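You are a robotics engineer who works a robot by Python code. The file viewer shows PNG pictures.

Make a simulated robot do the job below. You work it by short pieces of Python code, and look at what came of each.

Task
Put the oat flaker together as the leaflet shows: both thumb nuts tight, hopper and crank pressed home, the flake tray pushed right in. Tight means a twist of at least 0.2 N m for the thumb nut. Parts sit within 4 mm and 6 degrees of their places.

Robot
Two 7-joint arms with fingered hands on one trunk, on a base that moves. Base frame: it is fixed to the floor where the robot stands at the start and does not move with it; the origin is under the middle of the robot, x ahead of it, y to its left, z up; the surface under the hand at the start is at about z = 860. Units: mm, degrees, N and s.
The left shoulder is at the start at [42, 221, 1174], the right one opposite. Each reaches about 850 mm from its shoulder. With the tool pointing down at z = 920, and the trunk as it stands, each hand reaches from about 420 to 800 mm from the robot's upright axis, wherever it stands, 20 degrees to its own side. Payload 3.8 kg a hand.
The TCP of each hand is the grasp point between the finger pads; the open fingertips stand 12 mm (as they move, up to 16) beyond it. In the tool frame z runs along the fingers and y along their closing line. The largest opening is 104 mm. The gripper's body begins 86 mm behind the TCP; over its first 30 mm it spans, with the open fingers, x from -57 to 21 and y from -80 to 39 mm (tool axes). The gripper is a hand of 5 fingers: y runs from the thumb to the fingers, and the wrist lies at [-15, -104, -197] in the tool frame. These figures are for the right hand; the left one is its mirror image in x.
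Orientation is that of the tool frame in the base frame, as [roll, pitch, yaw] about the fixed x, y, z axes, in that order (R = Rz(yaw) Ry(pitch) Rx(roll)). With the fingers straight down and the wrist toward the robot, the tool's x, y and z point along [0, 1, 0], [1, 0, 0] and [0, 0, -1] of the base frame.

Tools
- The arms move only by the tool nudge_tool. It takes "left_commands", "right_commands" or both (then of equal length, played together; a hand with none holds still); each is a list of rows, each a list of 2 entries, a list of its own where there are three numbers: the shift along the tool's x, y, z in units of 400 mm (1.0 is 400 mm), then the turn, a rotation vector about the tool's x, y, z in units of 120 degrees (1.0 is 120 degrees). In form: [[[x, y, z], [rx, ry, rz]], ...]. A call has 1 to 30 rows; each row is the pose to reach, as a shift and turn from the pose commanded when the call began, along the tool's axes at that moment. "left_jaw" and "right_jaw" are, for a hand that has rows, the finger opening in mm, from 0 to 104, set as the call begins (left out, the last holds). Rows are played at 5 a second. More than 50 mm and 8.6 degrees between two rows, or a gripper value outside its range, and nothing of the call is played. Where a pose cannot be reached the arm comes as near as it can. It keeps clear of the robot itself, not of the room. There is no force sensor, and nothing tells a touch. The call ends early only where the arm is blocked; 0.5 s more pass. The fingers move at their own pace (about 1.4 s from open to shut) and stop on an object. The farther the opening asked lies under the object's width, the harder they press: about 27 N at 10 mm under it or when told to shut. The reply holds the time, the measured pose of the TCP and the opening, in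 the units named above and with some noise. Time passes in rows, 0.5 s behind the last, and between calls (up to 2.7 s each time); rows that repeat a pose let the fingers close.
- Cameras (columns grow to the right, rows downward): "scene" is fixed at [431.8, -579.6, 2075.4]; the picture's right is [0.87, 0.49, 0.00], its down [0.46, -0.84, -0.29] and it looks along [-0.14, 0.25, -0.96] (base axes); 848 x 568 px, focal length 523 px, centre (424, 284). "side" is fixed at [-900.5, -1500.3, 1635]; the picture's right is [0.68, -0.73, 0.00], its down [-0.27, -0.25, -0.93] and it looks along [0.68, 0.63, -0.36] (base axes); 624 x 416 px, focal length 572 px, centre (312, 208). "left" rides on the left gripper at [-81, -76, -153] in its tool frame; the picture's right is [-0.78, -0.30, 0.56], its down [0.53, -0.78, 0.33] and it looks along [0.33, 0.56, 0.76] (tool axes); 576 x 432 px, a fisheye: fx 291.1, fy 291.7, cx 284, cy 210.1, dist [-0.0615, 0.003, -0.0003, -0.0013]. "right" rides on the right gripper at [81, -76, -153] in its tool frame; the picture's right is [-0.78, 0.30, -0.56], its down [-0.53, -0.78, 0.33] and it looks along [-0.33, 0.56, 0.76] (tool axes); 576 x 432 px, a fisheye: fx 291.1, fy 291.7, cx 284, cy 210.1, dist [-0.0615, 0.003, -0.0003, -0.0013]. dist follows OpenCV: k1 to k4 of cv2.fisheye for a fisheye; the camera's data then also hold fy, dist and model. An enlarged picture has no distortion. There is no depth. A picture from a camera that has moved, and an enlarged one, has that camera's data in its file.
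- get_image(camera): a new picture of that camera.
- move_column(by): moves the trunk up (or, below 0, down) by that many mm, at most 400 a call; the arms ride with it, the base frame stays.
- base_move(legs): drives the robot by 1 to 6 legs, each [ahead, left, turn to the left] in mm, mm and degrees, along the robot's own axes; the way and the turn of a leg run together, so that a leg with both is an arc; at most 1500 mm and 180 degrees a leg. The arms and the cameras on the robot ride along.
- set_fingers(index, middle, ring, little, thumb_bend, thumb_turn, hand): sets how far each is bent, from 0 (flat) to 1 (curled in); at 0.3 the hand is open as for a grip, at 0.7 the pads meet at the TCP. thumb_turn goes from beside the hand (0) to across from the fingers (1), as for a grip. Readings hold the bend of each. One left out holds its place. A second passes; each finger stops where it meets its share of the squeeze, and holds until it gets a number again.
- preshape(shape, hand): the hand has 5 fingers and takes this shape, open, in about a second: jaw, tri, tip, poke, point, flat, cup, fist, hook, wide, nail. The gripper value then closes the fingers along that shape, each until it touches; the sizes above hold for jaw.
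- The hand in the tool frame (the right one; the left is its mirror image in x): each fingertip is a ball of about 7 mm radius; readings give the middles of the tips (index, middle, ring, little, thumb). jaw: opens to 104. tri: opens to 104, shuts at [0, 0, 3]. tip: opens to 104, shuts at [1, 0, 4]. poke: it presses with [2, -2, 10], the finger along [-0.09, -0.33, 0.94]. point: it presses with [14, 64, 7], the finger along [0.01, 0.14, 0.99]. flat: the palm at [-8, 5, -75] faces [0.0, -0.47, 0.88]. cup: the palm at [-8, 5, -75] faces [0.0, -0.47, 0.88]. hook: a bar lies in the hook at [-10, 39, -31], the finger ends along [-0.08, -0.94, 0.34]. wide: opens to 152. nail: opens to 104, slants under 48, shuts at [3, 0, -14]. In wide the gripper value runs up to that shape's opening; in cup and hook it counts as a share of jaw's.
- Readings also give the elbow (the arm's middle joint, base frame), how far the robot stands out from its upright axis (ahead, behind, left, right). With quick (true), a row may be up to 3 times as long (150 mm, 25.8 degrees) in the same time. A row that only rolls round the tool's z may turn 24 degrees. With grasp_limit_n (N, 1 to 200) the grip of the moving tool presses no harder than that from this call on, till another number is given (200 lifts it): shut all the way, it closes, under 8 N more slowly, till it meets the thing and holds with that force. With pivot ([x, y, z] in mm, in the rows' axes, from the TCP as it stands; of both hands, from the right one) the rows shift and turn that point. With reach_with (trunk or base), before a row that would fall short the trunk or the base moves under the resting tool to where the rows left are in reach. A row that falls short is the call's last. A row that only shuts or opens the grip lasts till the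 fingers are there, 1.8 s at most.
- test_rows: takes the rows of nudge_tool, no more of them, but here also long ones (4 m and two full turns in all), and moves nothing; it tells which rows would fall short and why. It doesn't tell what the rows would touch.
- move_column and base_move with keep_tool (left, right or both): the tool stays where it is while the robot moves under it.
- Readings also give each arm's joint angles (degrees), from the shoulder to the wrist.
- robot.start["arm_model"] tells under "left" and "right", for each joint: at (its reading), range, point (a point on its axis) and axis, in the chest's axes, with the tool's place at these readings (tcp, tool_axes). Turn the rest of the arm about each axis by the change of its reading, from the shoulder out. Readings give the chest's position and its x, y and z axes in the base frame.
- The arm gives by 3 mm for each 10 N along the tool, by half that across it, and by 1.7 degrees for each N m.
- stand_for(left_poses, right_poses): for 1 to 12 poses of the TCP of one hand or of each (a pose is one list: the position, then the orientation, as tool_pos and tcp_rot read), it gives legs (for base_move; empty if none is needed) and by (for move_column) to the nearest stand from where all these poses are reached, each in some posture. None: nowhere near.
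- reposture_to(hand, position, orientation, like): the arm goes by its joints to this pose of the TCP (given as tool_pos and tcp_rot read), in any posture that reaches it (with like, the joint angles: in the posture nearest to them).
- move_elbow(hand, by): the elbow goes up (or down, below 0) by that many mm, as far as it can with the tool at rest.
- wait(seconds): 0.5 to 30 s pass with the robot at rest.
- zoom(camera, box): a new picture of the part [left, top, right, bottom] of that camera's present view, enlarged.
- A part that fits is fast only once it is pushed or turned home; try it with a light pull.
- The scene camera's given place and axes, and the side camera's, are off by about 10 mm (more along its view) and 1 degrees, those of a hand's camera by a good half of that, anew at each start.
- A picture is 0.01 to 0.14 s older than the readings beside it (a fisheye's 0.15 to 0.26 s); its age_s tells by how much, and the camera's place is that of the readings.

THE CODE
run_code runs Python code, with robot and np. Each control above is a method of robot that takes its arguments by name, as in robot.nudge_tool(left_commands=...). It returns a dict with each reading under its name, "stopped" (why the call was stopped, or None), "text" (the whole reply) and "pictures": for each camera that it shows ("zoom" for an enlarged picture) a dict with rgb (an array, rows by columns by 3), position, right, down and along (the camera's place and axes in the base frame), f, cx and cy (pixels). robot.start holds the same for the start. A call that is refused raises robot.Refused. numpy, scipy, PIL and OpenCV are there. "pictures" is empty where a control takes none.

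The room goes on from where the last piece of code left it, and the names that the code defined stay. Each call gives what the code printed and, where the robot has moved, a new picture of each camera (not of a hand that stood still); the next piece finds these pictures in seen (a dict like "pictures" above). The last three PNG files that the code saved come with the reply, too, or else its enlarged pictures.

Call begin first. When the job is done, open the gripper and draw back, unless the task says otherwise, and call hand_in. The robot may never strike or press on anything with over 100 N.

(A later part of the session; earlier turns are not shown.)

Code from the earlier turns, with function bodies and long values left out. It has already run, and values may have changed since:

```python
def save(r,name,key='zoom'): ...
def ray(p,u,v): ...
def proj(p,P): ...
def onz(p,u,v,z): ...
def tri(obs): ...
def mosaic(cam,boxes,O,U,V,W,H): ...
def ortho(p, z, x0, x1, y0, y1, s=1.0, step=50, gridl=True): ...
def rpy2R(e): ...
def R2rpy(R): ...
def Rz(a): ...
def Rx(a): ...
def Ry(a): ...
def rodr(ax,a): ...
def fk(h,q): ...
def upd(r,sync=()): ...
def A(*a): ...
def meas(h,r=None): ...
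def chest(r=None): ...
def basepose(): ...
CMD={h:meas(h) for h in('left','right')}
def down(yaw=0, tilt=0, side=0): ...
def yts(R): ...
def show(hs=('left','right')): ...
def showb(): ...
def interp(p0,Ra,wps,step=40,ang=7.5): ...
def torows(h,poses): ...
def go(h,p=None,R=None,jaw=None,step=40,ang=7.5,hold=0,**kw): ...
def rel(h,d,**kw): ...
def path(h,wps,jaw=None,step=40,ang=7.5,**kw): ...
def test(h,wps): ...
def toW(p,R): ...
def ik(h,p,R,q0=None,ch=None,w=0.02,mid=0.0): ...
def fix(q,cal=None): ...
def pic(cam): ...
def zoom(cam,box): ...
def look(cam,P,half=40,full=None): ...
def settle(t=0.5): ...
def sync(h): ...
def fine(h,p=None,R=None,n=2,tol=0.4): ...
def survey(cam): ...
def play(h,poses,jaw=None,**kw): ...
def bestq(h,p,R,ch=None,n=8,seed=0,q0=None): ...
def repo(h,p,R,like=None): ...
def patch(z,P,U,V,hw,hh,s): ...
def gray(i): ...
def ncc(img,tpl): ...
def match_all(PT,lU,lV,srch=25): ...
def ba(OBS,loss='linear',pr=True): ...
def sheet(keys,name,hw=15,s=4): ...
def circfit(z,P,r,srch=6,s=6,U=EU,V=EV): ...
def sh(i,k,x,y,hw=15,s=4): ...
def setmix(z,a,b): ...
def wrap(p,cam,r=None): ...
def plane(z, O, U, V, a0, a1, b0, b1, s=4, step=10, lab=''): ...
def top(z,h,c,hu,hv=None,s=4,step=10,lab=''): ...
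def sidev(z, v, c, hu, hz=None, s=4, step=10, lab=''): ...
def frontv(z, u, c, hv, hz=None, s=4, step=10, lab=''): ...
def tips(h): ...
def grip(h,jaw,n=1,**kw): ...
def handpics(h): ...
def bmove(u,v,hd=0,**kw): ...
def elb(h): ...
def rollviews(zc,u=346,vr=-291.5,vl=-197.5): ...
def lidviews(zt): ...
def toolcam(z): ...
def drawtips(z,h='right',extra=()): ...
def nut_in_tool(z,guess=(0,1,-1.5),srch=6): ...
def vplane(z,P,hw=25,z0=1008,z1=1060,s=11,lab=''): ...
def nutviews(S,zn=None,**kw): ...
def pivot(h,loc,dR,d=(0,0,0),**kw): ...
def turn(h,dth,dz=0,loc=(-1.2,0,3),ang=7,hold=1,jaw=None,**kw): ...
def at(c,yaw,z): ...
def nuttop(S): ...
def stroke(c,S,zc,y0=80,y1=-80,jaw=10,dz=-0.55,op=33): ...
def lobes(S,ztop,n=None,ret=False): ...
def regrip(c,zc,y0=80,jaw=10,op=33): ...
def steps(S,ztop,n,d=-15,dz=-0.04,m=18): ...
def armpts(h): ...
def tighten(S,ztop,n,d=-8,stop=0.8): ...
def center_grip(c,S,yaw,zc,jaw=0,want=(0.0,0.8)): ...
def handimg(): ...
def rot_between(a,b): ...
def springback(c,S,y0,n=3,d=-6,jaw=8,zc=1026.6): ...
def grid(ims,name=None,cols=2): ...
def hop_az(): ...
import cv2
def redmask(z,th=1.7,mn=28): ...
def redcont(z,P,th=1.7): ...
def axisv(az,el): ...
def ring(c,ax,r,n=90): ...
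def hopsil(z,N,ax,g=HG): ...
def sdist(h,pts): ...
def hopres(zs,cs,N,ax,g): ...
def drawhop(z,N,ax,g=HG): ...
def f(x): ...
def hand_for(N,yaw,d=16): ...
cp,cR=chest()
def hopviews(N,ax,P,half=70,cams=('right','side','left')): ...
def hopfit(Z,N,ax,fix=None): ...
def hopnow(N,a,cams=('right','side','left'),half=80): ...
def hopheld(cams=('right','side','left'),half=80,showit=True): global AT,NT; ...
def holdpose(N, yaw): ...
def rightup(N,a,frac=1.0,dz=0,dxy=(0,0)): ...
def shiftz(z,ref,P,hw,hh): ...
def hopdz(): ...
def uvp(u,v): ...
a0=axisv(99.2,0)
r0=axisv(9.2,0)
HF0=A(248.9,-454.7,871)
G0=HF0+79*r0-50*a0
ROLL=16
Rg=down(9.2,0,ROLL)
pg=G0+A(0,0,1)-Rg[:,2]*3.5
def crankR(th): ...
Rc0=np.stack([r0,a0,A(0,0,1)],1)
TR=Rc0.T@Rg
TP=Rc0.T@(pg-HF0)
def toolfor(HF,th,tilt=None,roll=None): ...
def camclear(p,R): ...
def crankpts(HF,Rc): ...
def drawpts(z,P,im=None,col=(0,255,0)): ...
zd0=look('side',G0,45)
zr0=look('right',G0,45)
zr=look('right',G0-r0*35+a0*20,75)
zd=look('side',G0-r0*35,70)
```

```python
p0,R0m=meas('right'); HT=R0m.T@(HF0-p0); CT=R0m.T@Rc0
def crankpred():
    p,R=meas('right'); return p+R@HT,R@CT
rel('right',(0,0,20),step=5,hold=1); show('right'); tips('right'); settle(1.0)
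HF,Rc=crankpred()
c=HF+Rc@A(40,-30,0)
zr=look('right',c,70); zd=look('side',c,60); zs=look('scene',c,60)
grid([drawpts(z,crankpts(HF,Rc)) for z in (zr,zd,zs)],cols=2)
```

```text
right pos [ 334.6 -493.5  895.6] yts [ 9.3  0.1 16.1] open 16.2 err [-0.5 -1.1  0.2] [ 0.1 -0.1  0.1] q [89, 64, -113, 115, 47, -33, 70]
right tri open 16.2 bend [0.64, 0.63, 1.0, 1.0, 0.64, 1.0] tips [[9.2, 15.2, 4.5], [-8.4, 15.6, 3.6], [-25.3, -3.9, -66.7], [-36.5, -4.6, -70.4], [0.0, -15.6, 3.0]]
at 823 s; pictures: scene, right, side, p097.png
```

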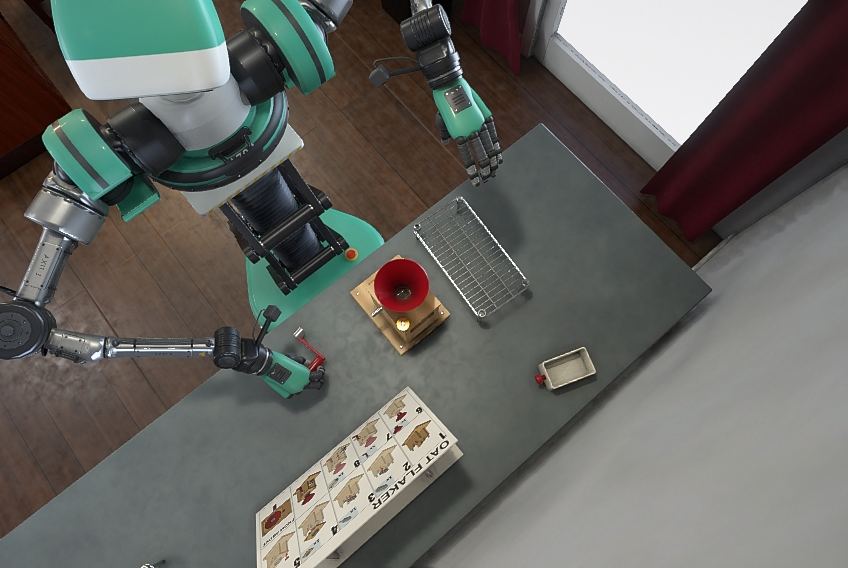

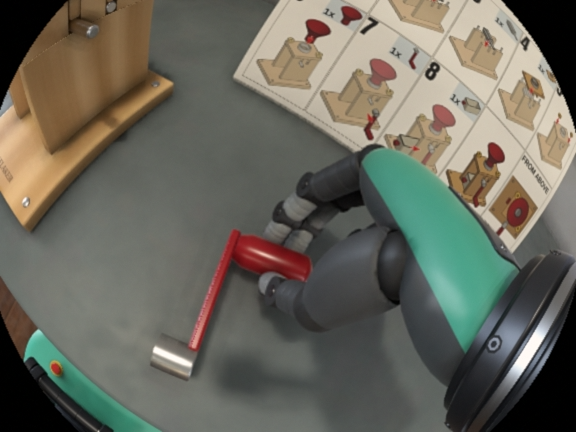

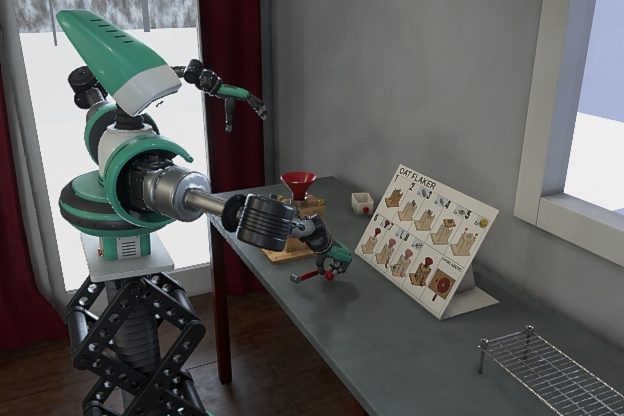

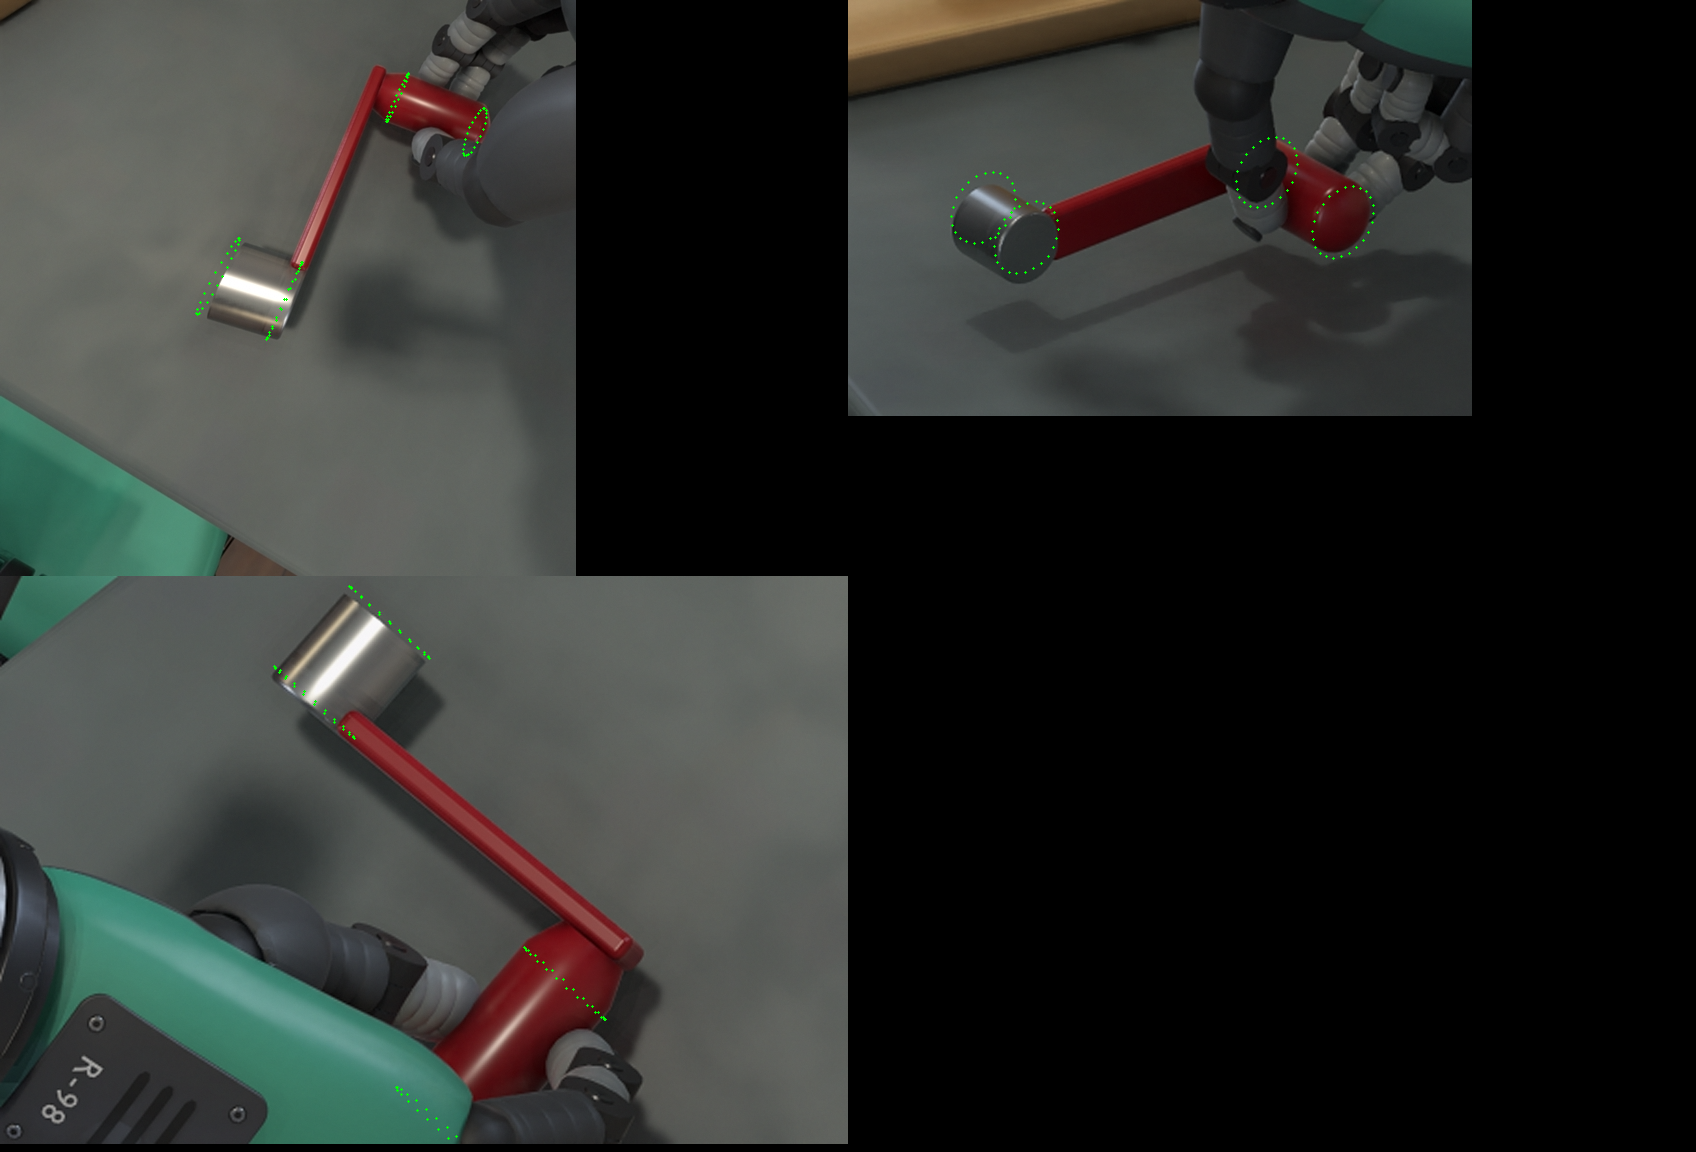

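```python
HT=HT+R0m.T@A(0,0,-3.5)
def toolfor2(HF,th):
    R=Ry(th)@CT.T; return HF-R@HT,R
p1,R1=toolfor2(A(330,-420,960),15); p2,R2=toolfor2(A(346.7,-348,975),35)
print(test('right',[(p1,R1),(p2,R2),toolfor2(A(346.7,-305,975),35),toolfor2(A(346.7,-305,975),45)]))
rel('right',(0,0,30),step=12)
path('right',[(p1,R1),(p2,R2)],step=15,ang=4); show('right'); print(armpts('right')); settle(0.8)
HF,Rc=crankpred(); print(HF)
c=HF+A(10,0,-5)
zr=look('right',c,50); zd=look('side',c,45); zs=look('scene',c,45)
grid([drawpts(z,crankpts(HF,Rc)) for z in (zr,zd,zs)],cols=2)
```

```text
every row is in reach
right fingertips at the last pose, as now bent (base frame): [[266.0, -473.0, 914.0], [258.0, -487.0, 910.0], [273.0, -531.0, 968.0], [269.0, -544.0, 970.0], [241.0, -473.0, 935.0]]
right pos [ 415.4 -399.5  935.6] yts [  0.3 -35.1  16.3] open 16.5 err [-0.9  0.1 -1.1] [0.1 0.1 0. ] q [92, 24, -104, 64, 104, -66, 45]
[[168.0, -644.0, 1224.0], [267.0, -603.0, 1201.0], [436.0, -467.0, 1149.0]]
[ 345.47 -348.51  973.94]
at 827 s; pictures: scene, right, side, p098.png
```

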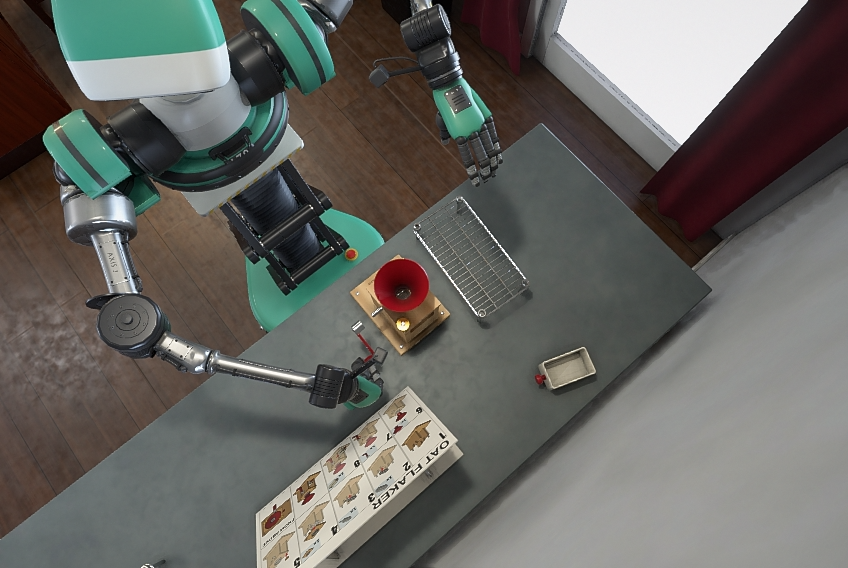

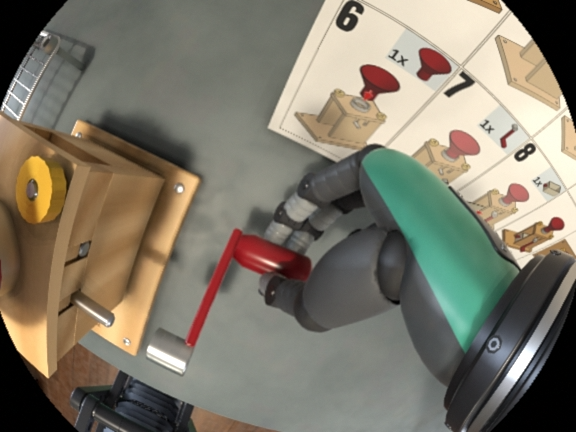

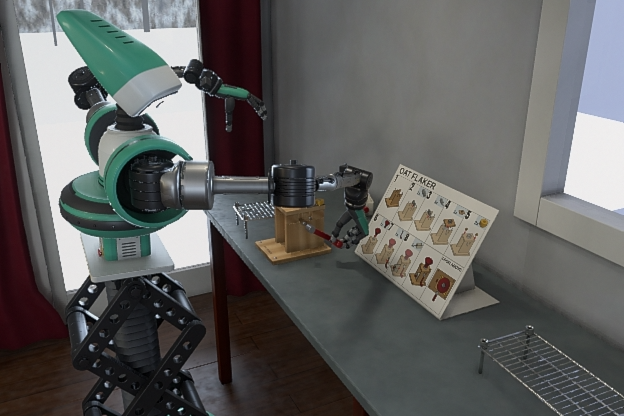

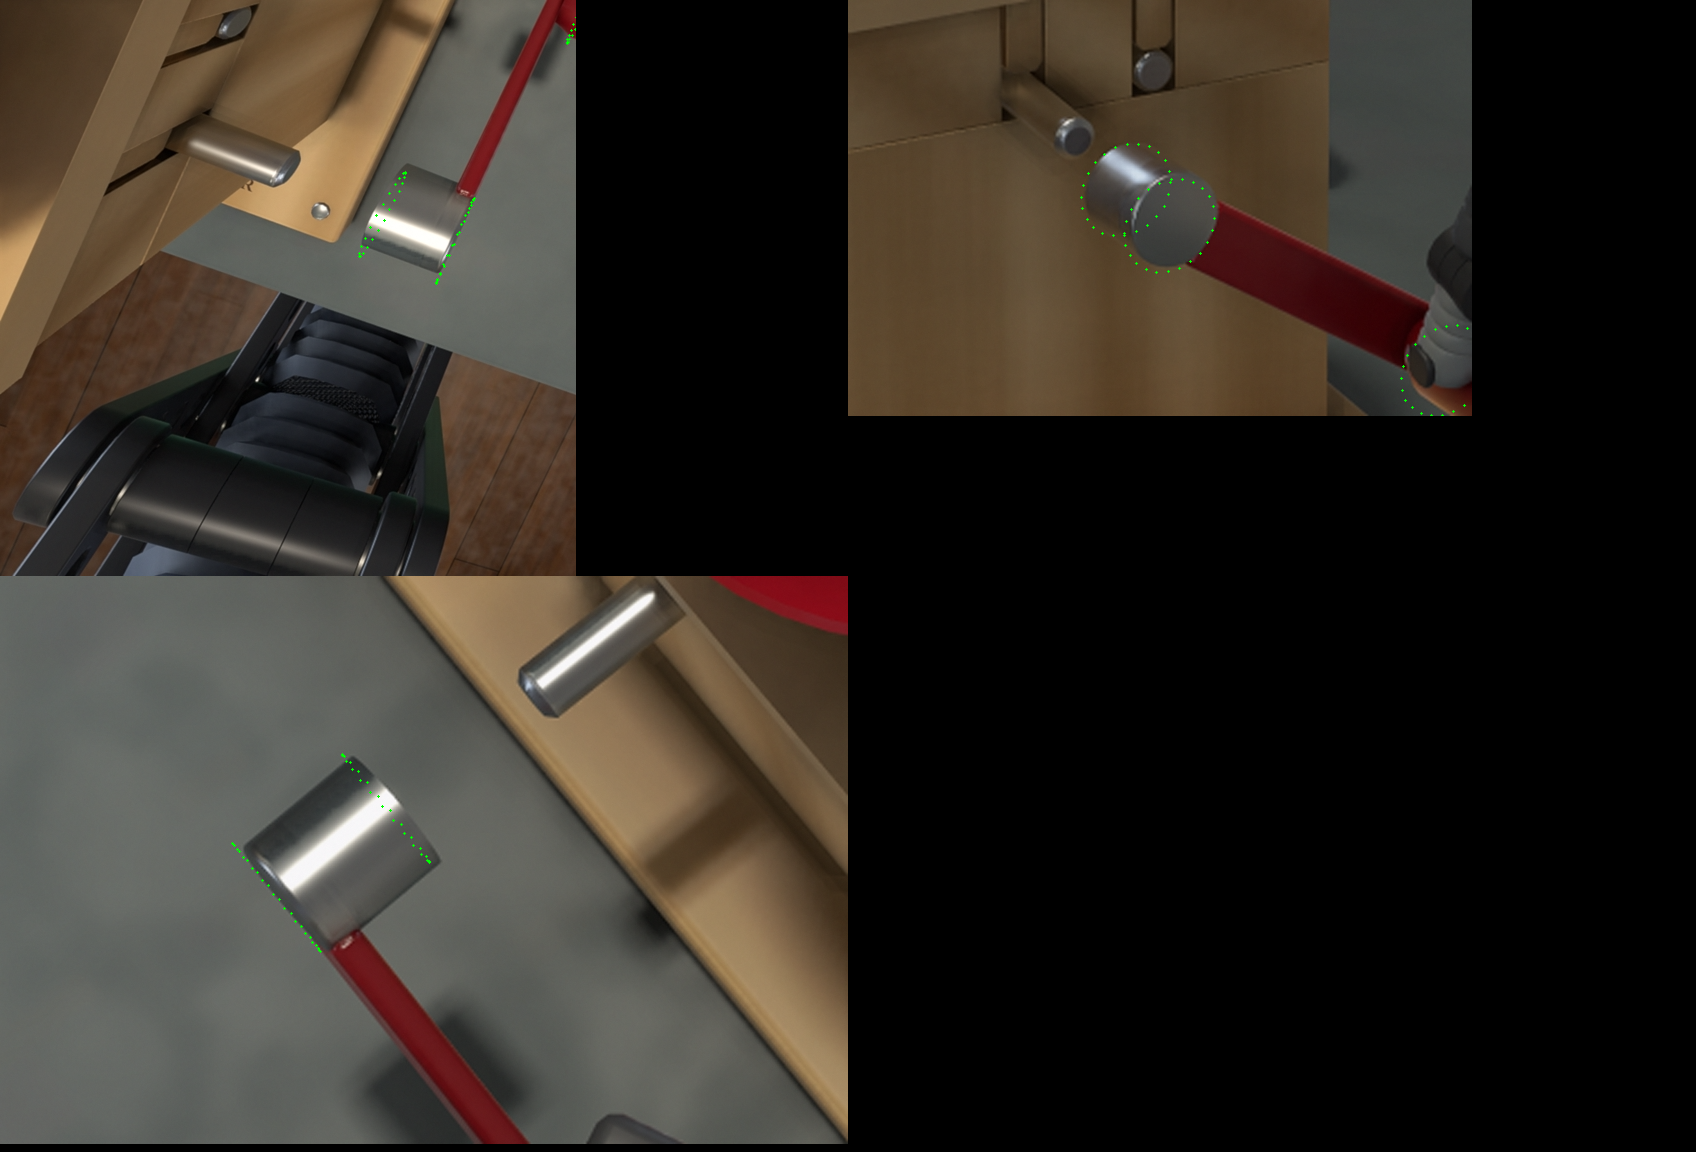

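```python
def planev(z,O,ex,ey,hx,hy,s=10,step=5,x0=0,y0=0):
    xs=(np.arange(int(2*hx*s))/s-hx); ys=hy-np.arange(int(2*hy*s))/s
    P=O+xs[None,:,None]*ex+ys[:,None,None]*ey; uv=proj(z,P).astype(np.float32)
    im=cv2.remap(z['rgb'],uv[...,0],uv[...,1],cv2.INTER_CUBIC); ov=im.copy()
    for x in np.arange(np.ceil((x0-hx)/step)*step,x0+hx,step):
        c=int((x-x0+hx)*s); cv2.line(ov,(c,0),(c,im.shape[0]),(0,255,255),1)
    for y in np.arange(np.ceil((y0-hy)/step)*step,y0+hy,step):
        r=int((hy-(y-y0))*s); cv2.line(ov,(0,r),(im.shape[1],r),(0,255,255),1)
    im=cv2.addWeighted(im,0.75,ov,0.25,0)
    for x in np.arange(np.ceil((x0-hx)/step)*step,x0+hx,step): cv2.putText(im,'%g'%x,(int((x-x0+hx)*s)+2,11),0,0.35,(255,255,0),1)
    for y in np.arange(np.ceil((y0-hy)/step)*step,y0+hy,step): cv2.putText(im,'%g'%y,(2,int((hy-(y-y0))*s)-2),0,0.35,(255,255,0),1)
    return im
def hubviews(vout,th=35,vc=-325):
    c=A(346.7,vc,975); zr=look('right',c,45); zd=look('side',c,35); zs=look('scene',c,40)
    ims=[top(zs,975,(346.7,vc),22,30,s=11,step=5),sidev(zd,vout,(346.7,975),22,22,s=11,step=5)]
    if zr is not None: ims.append(planev(zr,c,A(0,-1,0.),Ry(th)@A(1,0,0.),30,22,s=11,x0=-vc))
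    grid(ims,cols=3)
rel('right',(0.3,20,0.3),step=8,hold=1); show('right'); settle(0.6)
hubviews(-349)
```

```text
right pos [ 415.5 -378.6  937. ] yts [  0.3 -35.   16.3] open 16.5 err [-1.1  1.   0. ] [ 0.1 -0.   0.1] q [91, 22, -103, 62, 104, -66, 47]
at 829 s; pictures: scene, right, side, p099.png
```

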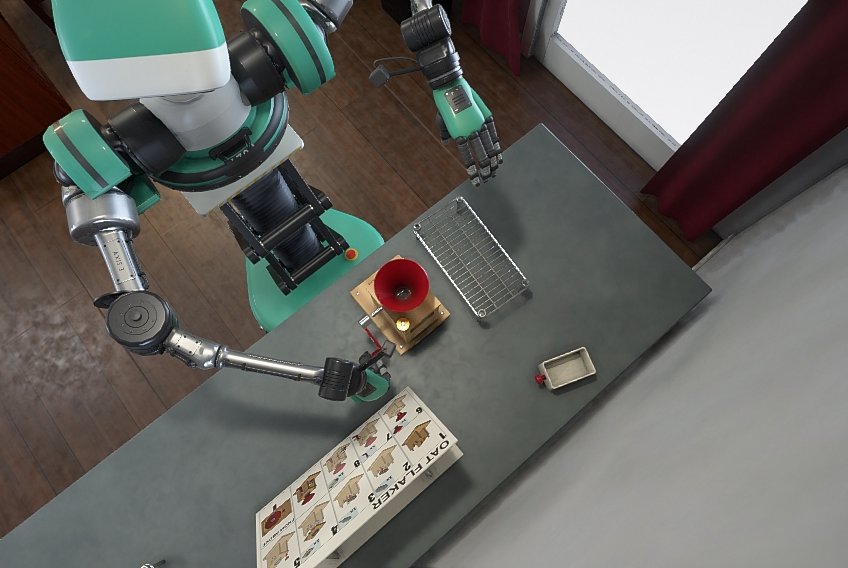

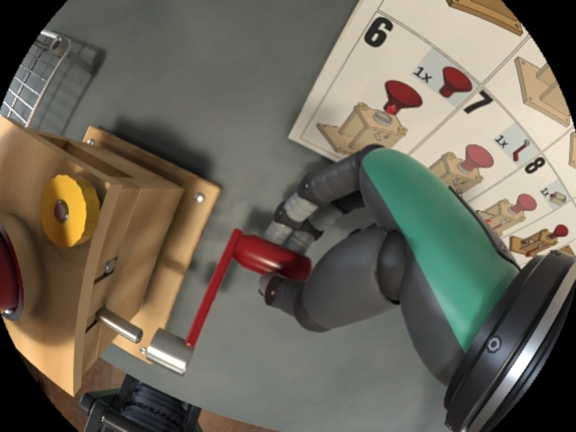

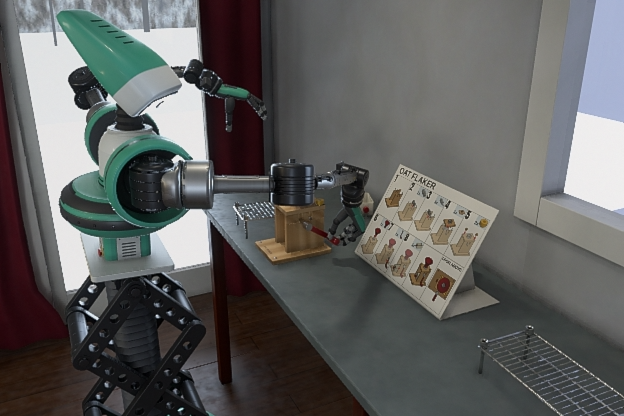

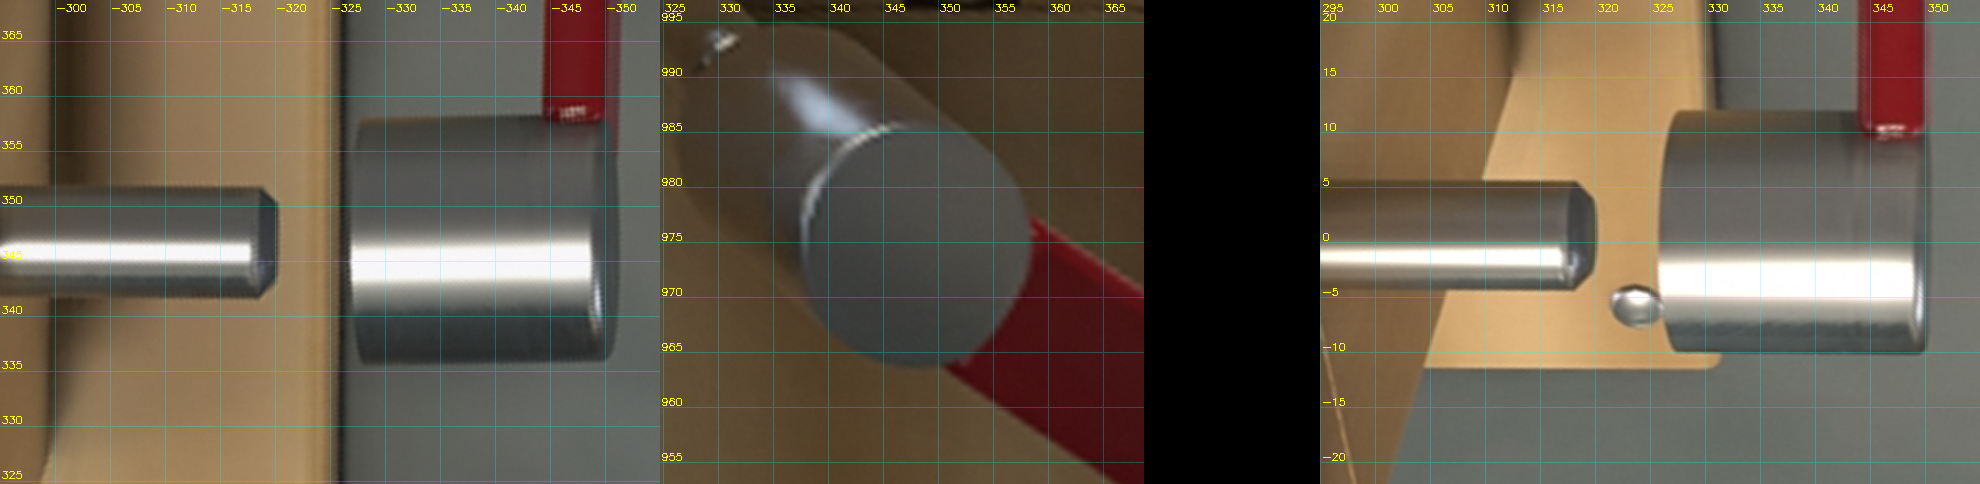

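```python
rel('right',(0,12,0),step=3,hold=1); show('right'); tips('right'); settle(0.5)
hubviews(-338)
```

```text
right pos [ 415.4 -367.5  936.7] yts [  0.3 -34.8  16.4] open 16.5 err [-1.2 -0.  -0.3] [ 0.2 -0.2  0.1] q [91, 20, -103, 61, 103, -66, 48]
right tri open 16.5 bend [0.64, 0.64, 1.0, 1.0, 0.63, 1.0] tips [[8.1, 15.1, 3.3], [-9.1, 15.2, 4.5], [-25.3, -3.9, -66.7], [-36.5, -4.6, -70.4], [-0.5, -16.2, 2.8]]
at 831 s; pictures: scene, right, side, p100.png
```

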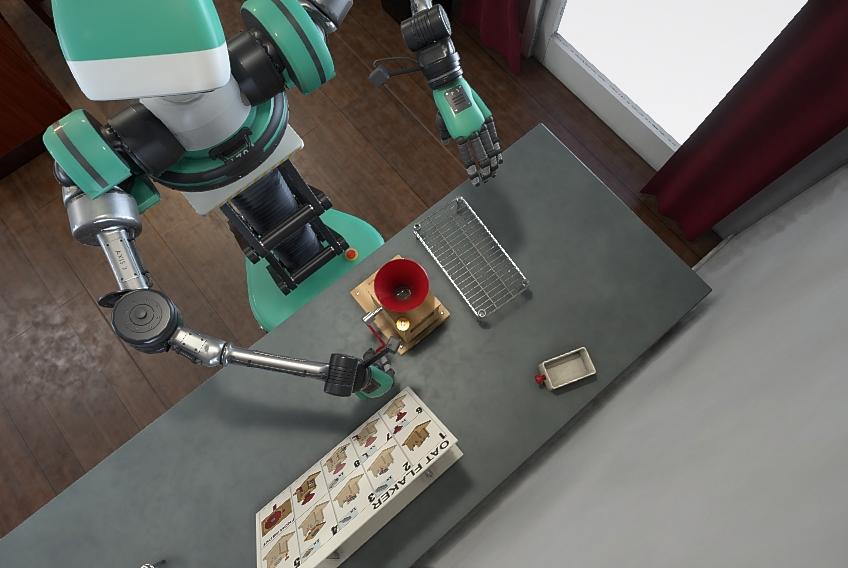

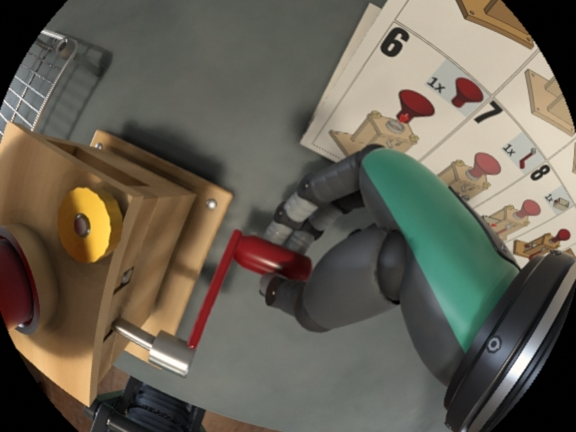

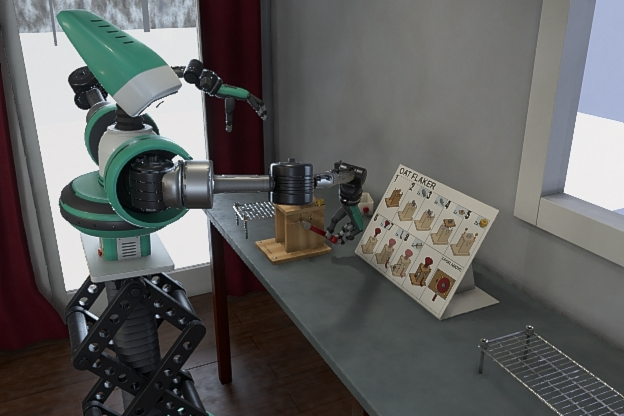

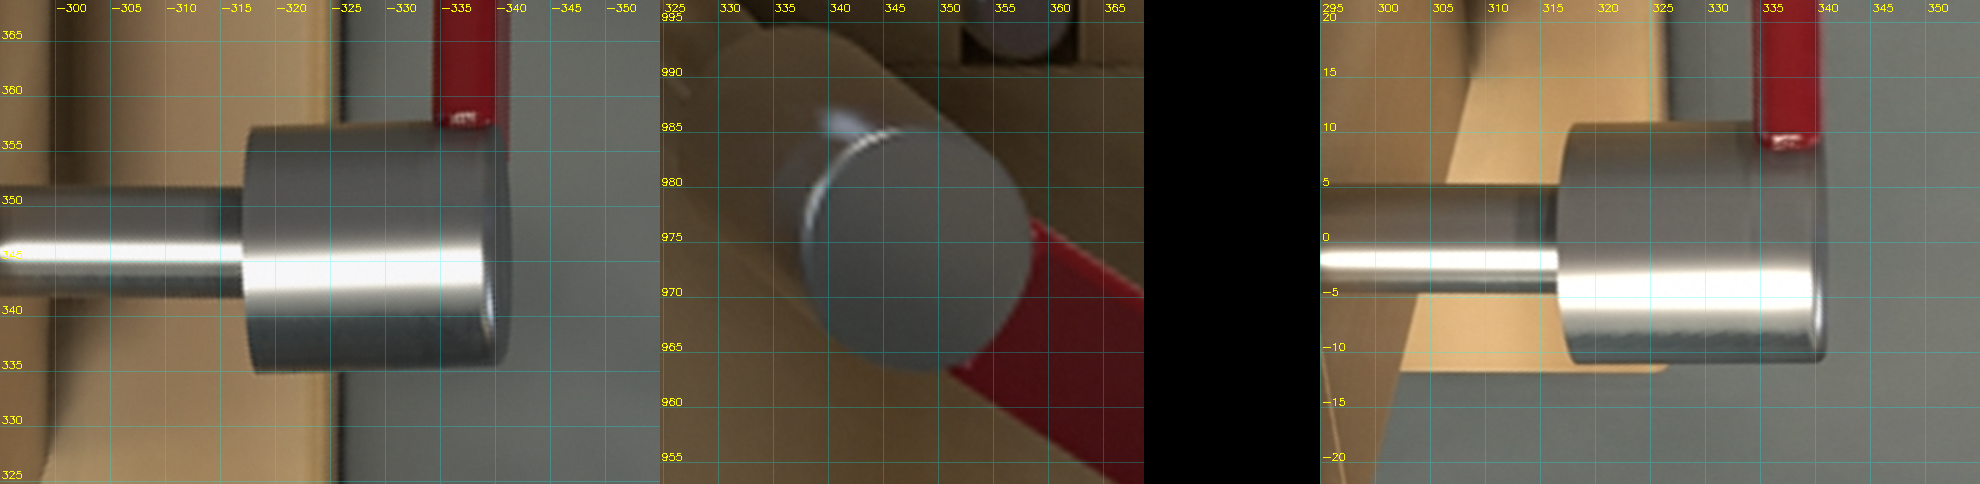

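```python
pivot('right',HT,Rz(-0.8),d=(0.9,0.5,0),step=3)
rel('right',(0,4,0),step=2,hold=1); show('right'); tips('right'); settle(0.5)
hubviews(-334)
```

```text
right pos [ 416.2 -362.5  936.4] yts [ -0.4 -35.1  16.3] open 16.5 err [-0.6  1.5 -0.6] [0.1 0.1 0.1] q [91, 19, -104, 61, 104, -66, 48]
right tri open 16.5 bend [0.64, 0.64, 1.0, 1.0, 0.63, 1.0] tips [[8.1, 15.1, 3.3], [-9.1, 15.2, 4.5], [-25.3, -3.9, -66.7], [-36.5, -4.6, -70.4], [-0.5, -16.2, 2.8]]
at 833 s; pictures: scene, right, side, p101.png
```

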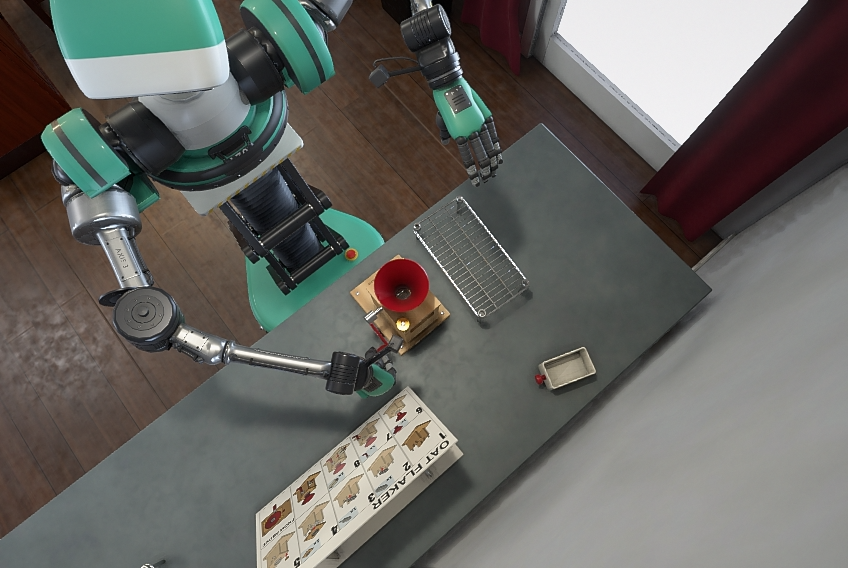

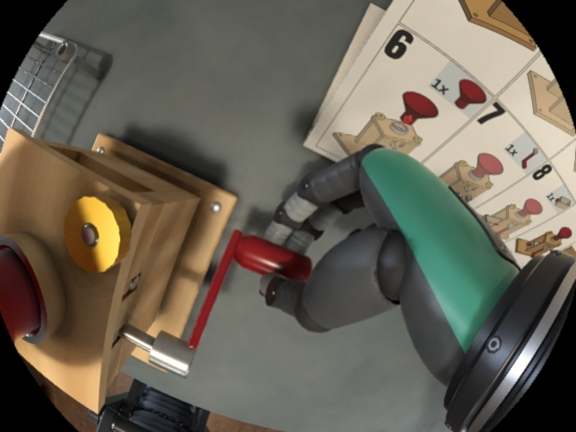

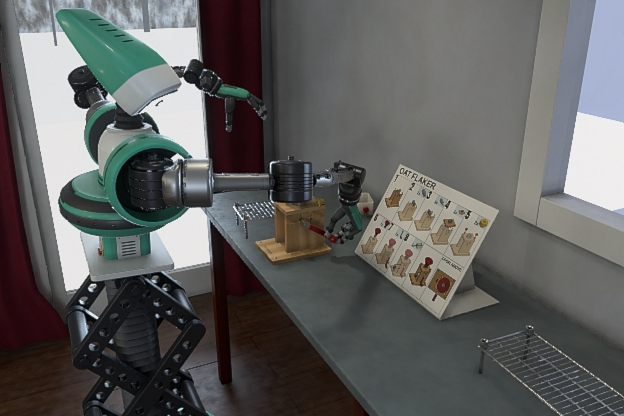

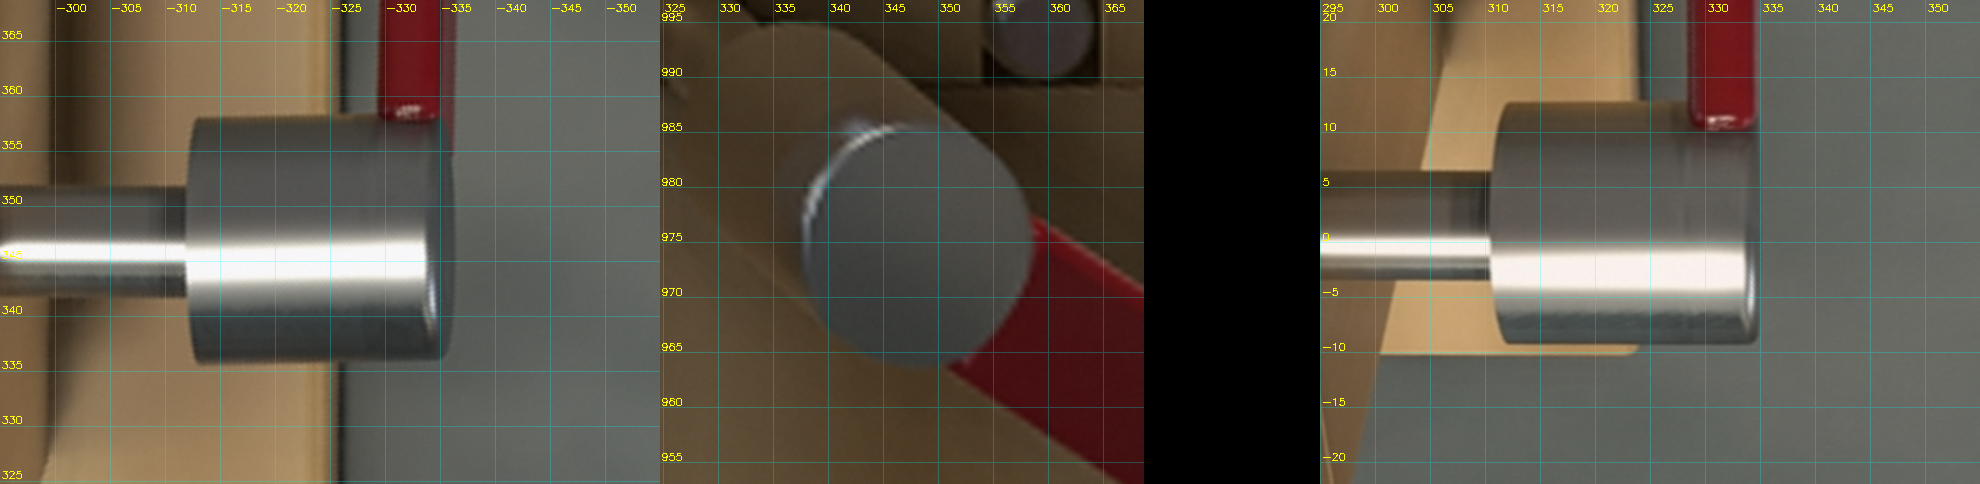

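```python
rel('right',(0,7,0),step=2,hold=1); show('right'); tips('right'); settle(0.5)
hubviews(-328,vc=-320)
```

```text
right pos [ 416.6 -357.   938.4] yts [ -0.4 -35.1  16.3] open 16.5 err [-0.1 -0.   1.4] [0.1 0.1 0.1] q [91, 18, -104, 60, 104, -66, 49]
right tri open 16.5 bend [0.64, 0.64, 1.0, 1.0, 0.63, 1.0] tips [[8.1, 15.1, 3.3], [-9.1, 15.2, 4.5], [-25.3, -3.9, -66.7], [-36.5, -4.6, -70.4], [-0.5, -16.2, 2.8]]
at 834 s; pictures: scene, right, side, p102.png
```

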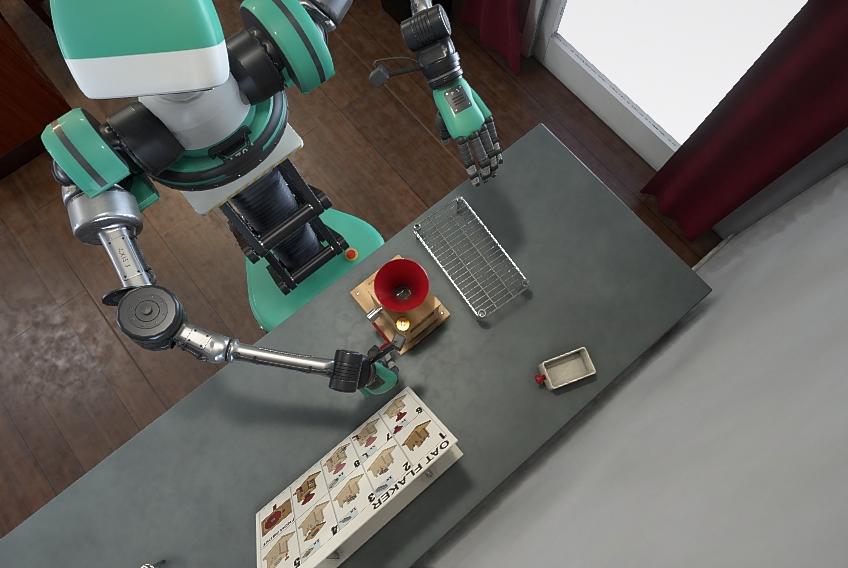

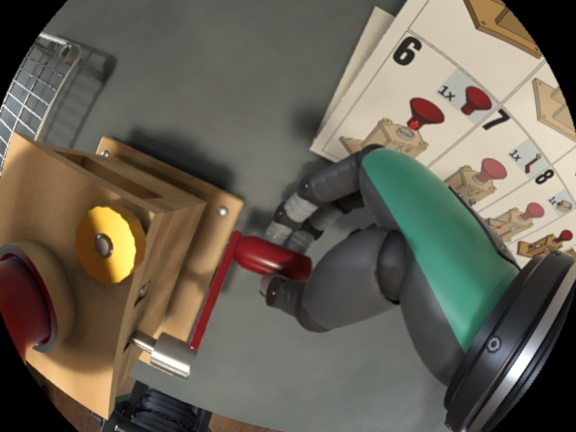

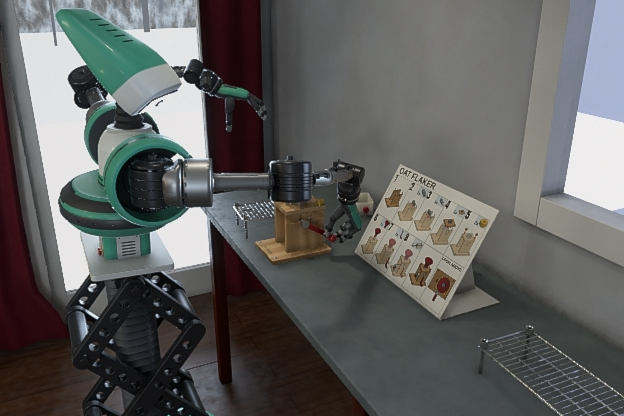

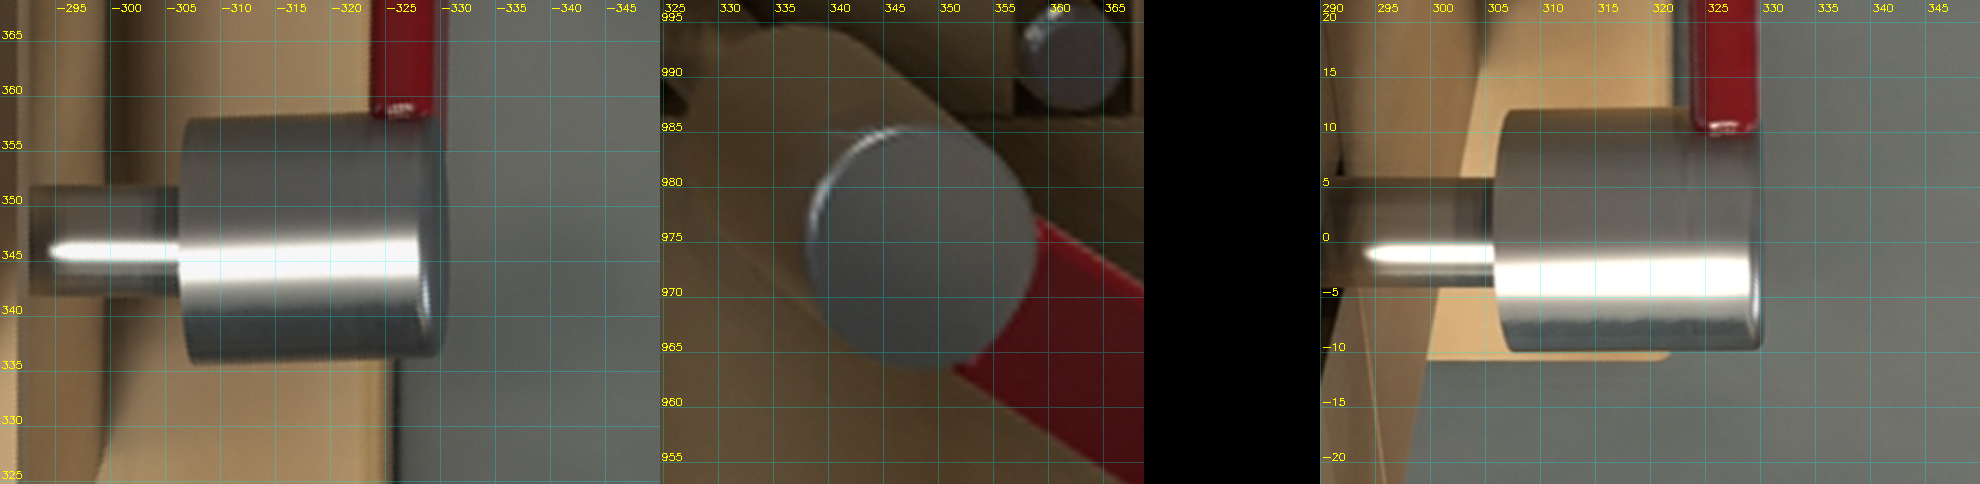

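```python
p,R=meas('right'); off=p-CMD['right'][0]
piv=A(346.7,-307,975)
def about_shaft(dth,n):
    p,R=CMD['right']; c=piv-off*0.5
    return [(c+Ry(dth*k/n)@(p-c),Ry(dth*k/n)@R) for k in range(1,n+1)]
w=about_shaft(15,6); print(test('right',w))
play('right',w+[w[-1]]); show('right'); print(armpts('right'))
grip('right',14,n=3,grasp_limit_n=7); tips('right')
def crankviews(th):
    Rc=Ry(th); HFn=A(346.7,-307,975); c=HFn+Rc@A(45,-30,0)
    zr=look('right',c,75); zd=look('side',c,65); zs=look('scene',A(346.7,-320,975),40)
    ims=[drawpts(z,crankpts(HFn,Rc)) for z in (zr,zd) if z is not None]+[top(zs,975,(346.7,-320),22,30,s=10,step=5)]
    grid(ims,cols=3)
def turnhand(tilt,roll,d=(0,0,0),**kw):
    p,R=CMD['right']; g=p+R[:,2]*3.5+A(*d); R2=down(0,tilt,roll); return go('right',g-R2[:,2]*3.5,R2,step=3,ang=3,**kw)
turnhand(-32,20,hold=1); show('right'); tips('right')
crankviews(50)
```

```text
every row is in reach
right fingertips at the last pose, as now bent (base frame): [[261.0, -473.0, 908.0], [251.0, -486.0, 905.0], [272.0, -532.0, 960.0], [268.0, -544.0, 962.0], [238.0, -473.0, 931.0]]
right pos [ 403.2 -357.3  921. ] yts [ -1.1 -49.6  15.6] open 16.5 err [-1.5 -0.3  0.9] [-0.2 -0.3  0. ] q [85, 5, -100, 33, 111, -81, 37]
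[[180.0, -549.0, 1193.0], [285.0, -527.0, 1172.0], [477.0, -426.0, 1121.0]]
right tri open 17.8 bend [0.64, 0.63, 1.0, 1.0, 0.63, 1.0] tips [[9.6, 15.3, 4.1], [-9.1, 16.6, 4.4], [-25.3, -3.9, -66.7], [-36.5, -4.6, -70.4], [-1.0, -16.8, 2.4]]
right pos [ 402.6 -357.3  920.8] yts [ -0.2 -32.1  19.8] open 17.3 err [-1.3 -0.1  0. ] [-0.1  0.1 -0.1] q [91, 24, -105, 70, 101, -58, 54]
right tri open 17.3 bend [0.64, 0.63, 1.0, 1.0, 0.63, 1.0] tips [[9.6, 15.3, 4.1], [-8.0, 16.3, 3.6], [-25.3, -3.9, -66.7], [-36.5, -4.6, -70.4], [0.3, -15.4, 2.8]]
at 839 s; pictures: scene, right, side, p103.png
```

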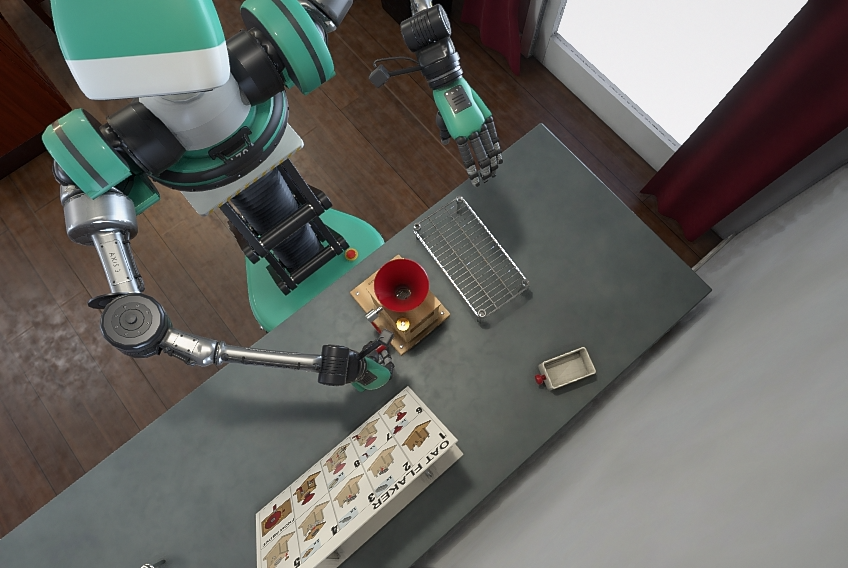

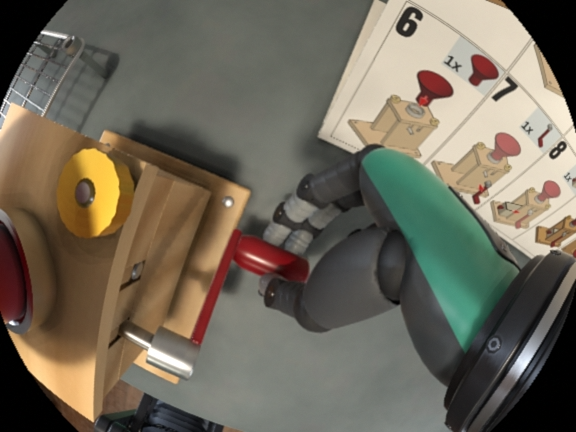

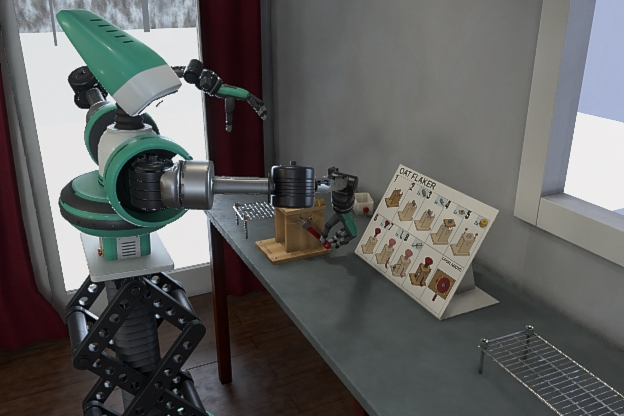

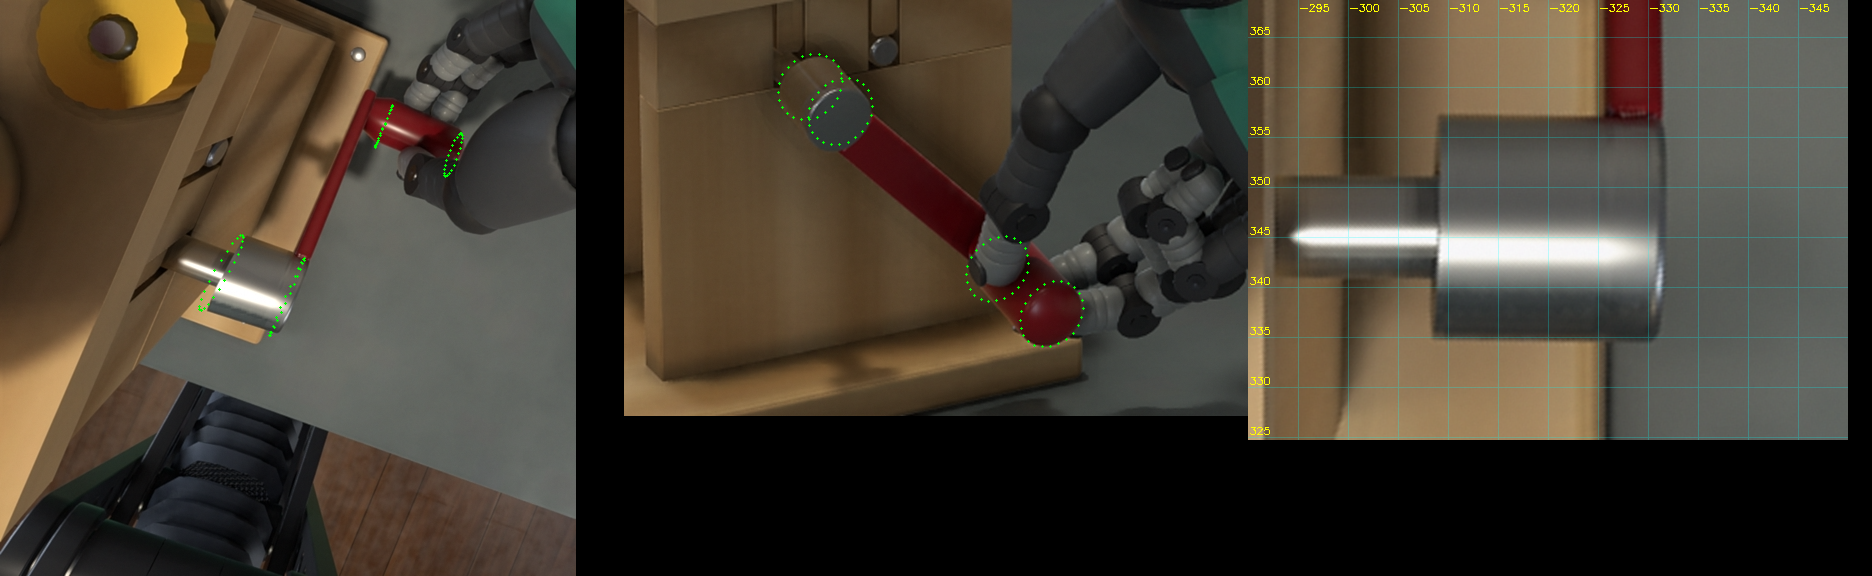

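```python
for t,r in [(-15,25),(0,28)]:
    p,R=CMD['right']; R2=down(0,t,r); print(camclear(p+R[:,2]*3.5-R2[:,2]*3.5,R2))
turnhand(-14,25,d=(0.5,1.5,-1.5),hold=1); show('right'); tips('right')
crankviews(50)
```

```text
(array([ 374., -349., 1108.]), 52)
(array([ 326., -358., 1094.]), 65)
right pos [ 402.4 -354.9  921.8] yts [  0.1 -13.9  25.1] open 14.6 err [-1.   1.1  2.2] [ 0.1 -0.1  0.1] q [94, 34, -112, 91, 76, -38, 76]
right tri open 14.6 bend [0.65, 0.65, 0.95, 0.97, 0.65, 1.0] tips [[8.2, 14.4, 3.3], [-8.3, 13.6, 3.0], [-24.7, -6.7, -55.0], [-35.8, -8.2, -63.2], [-0.5, -14.7, 2.8]]
at 841 s; pictures: scene, right, side, p104.png
```

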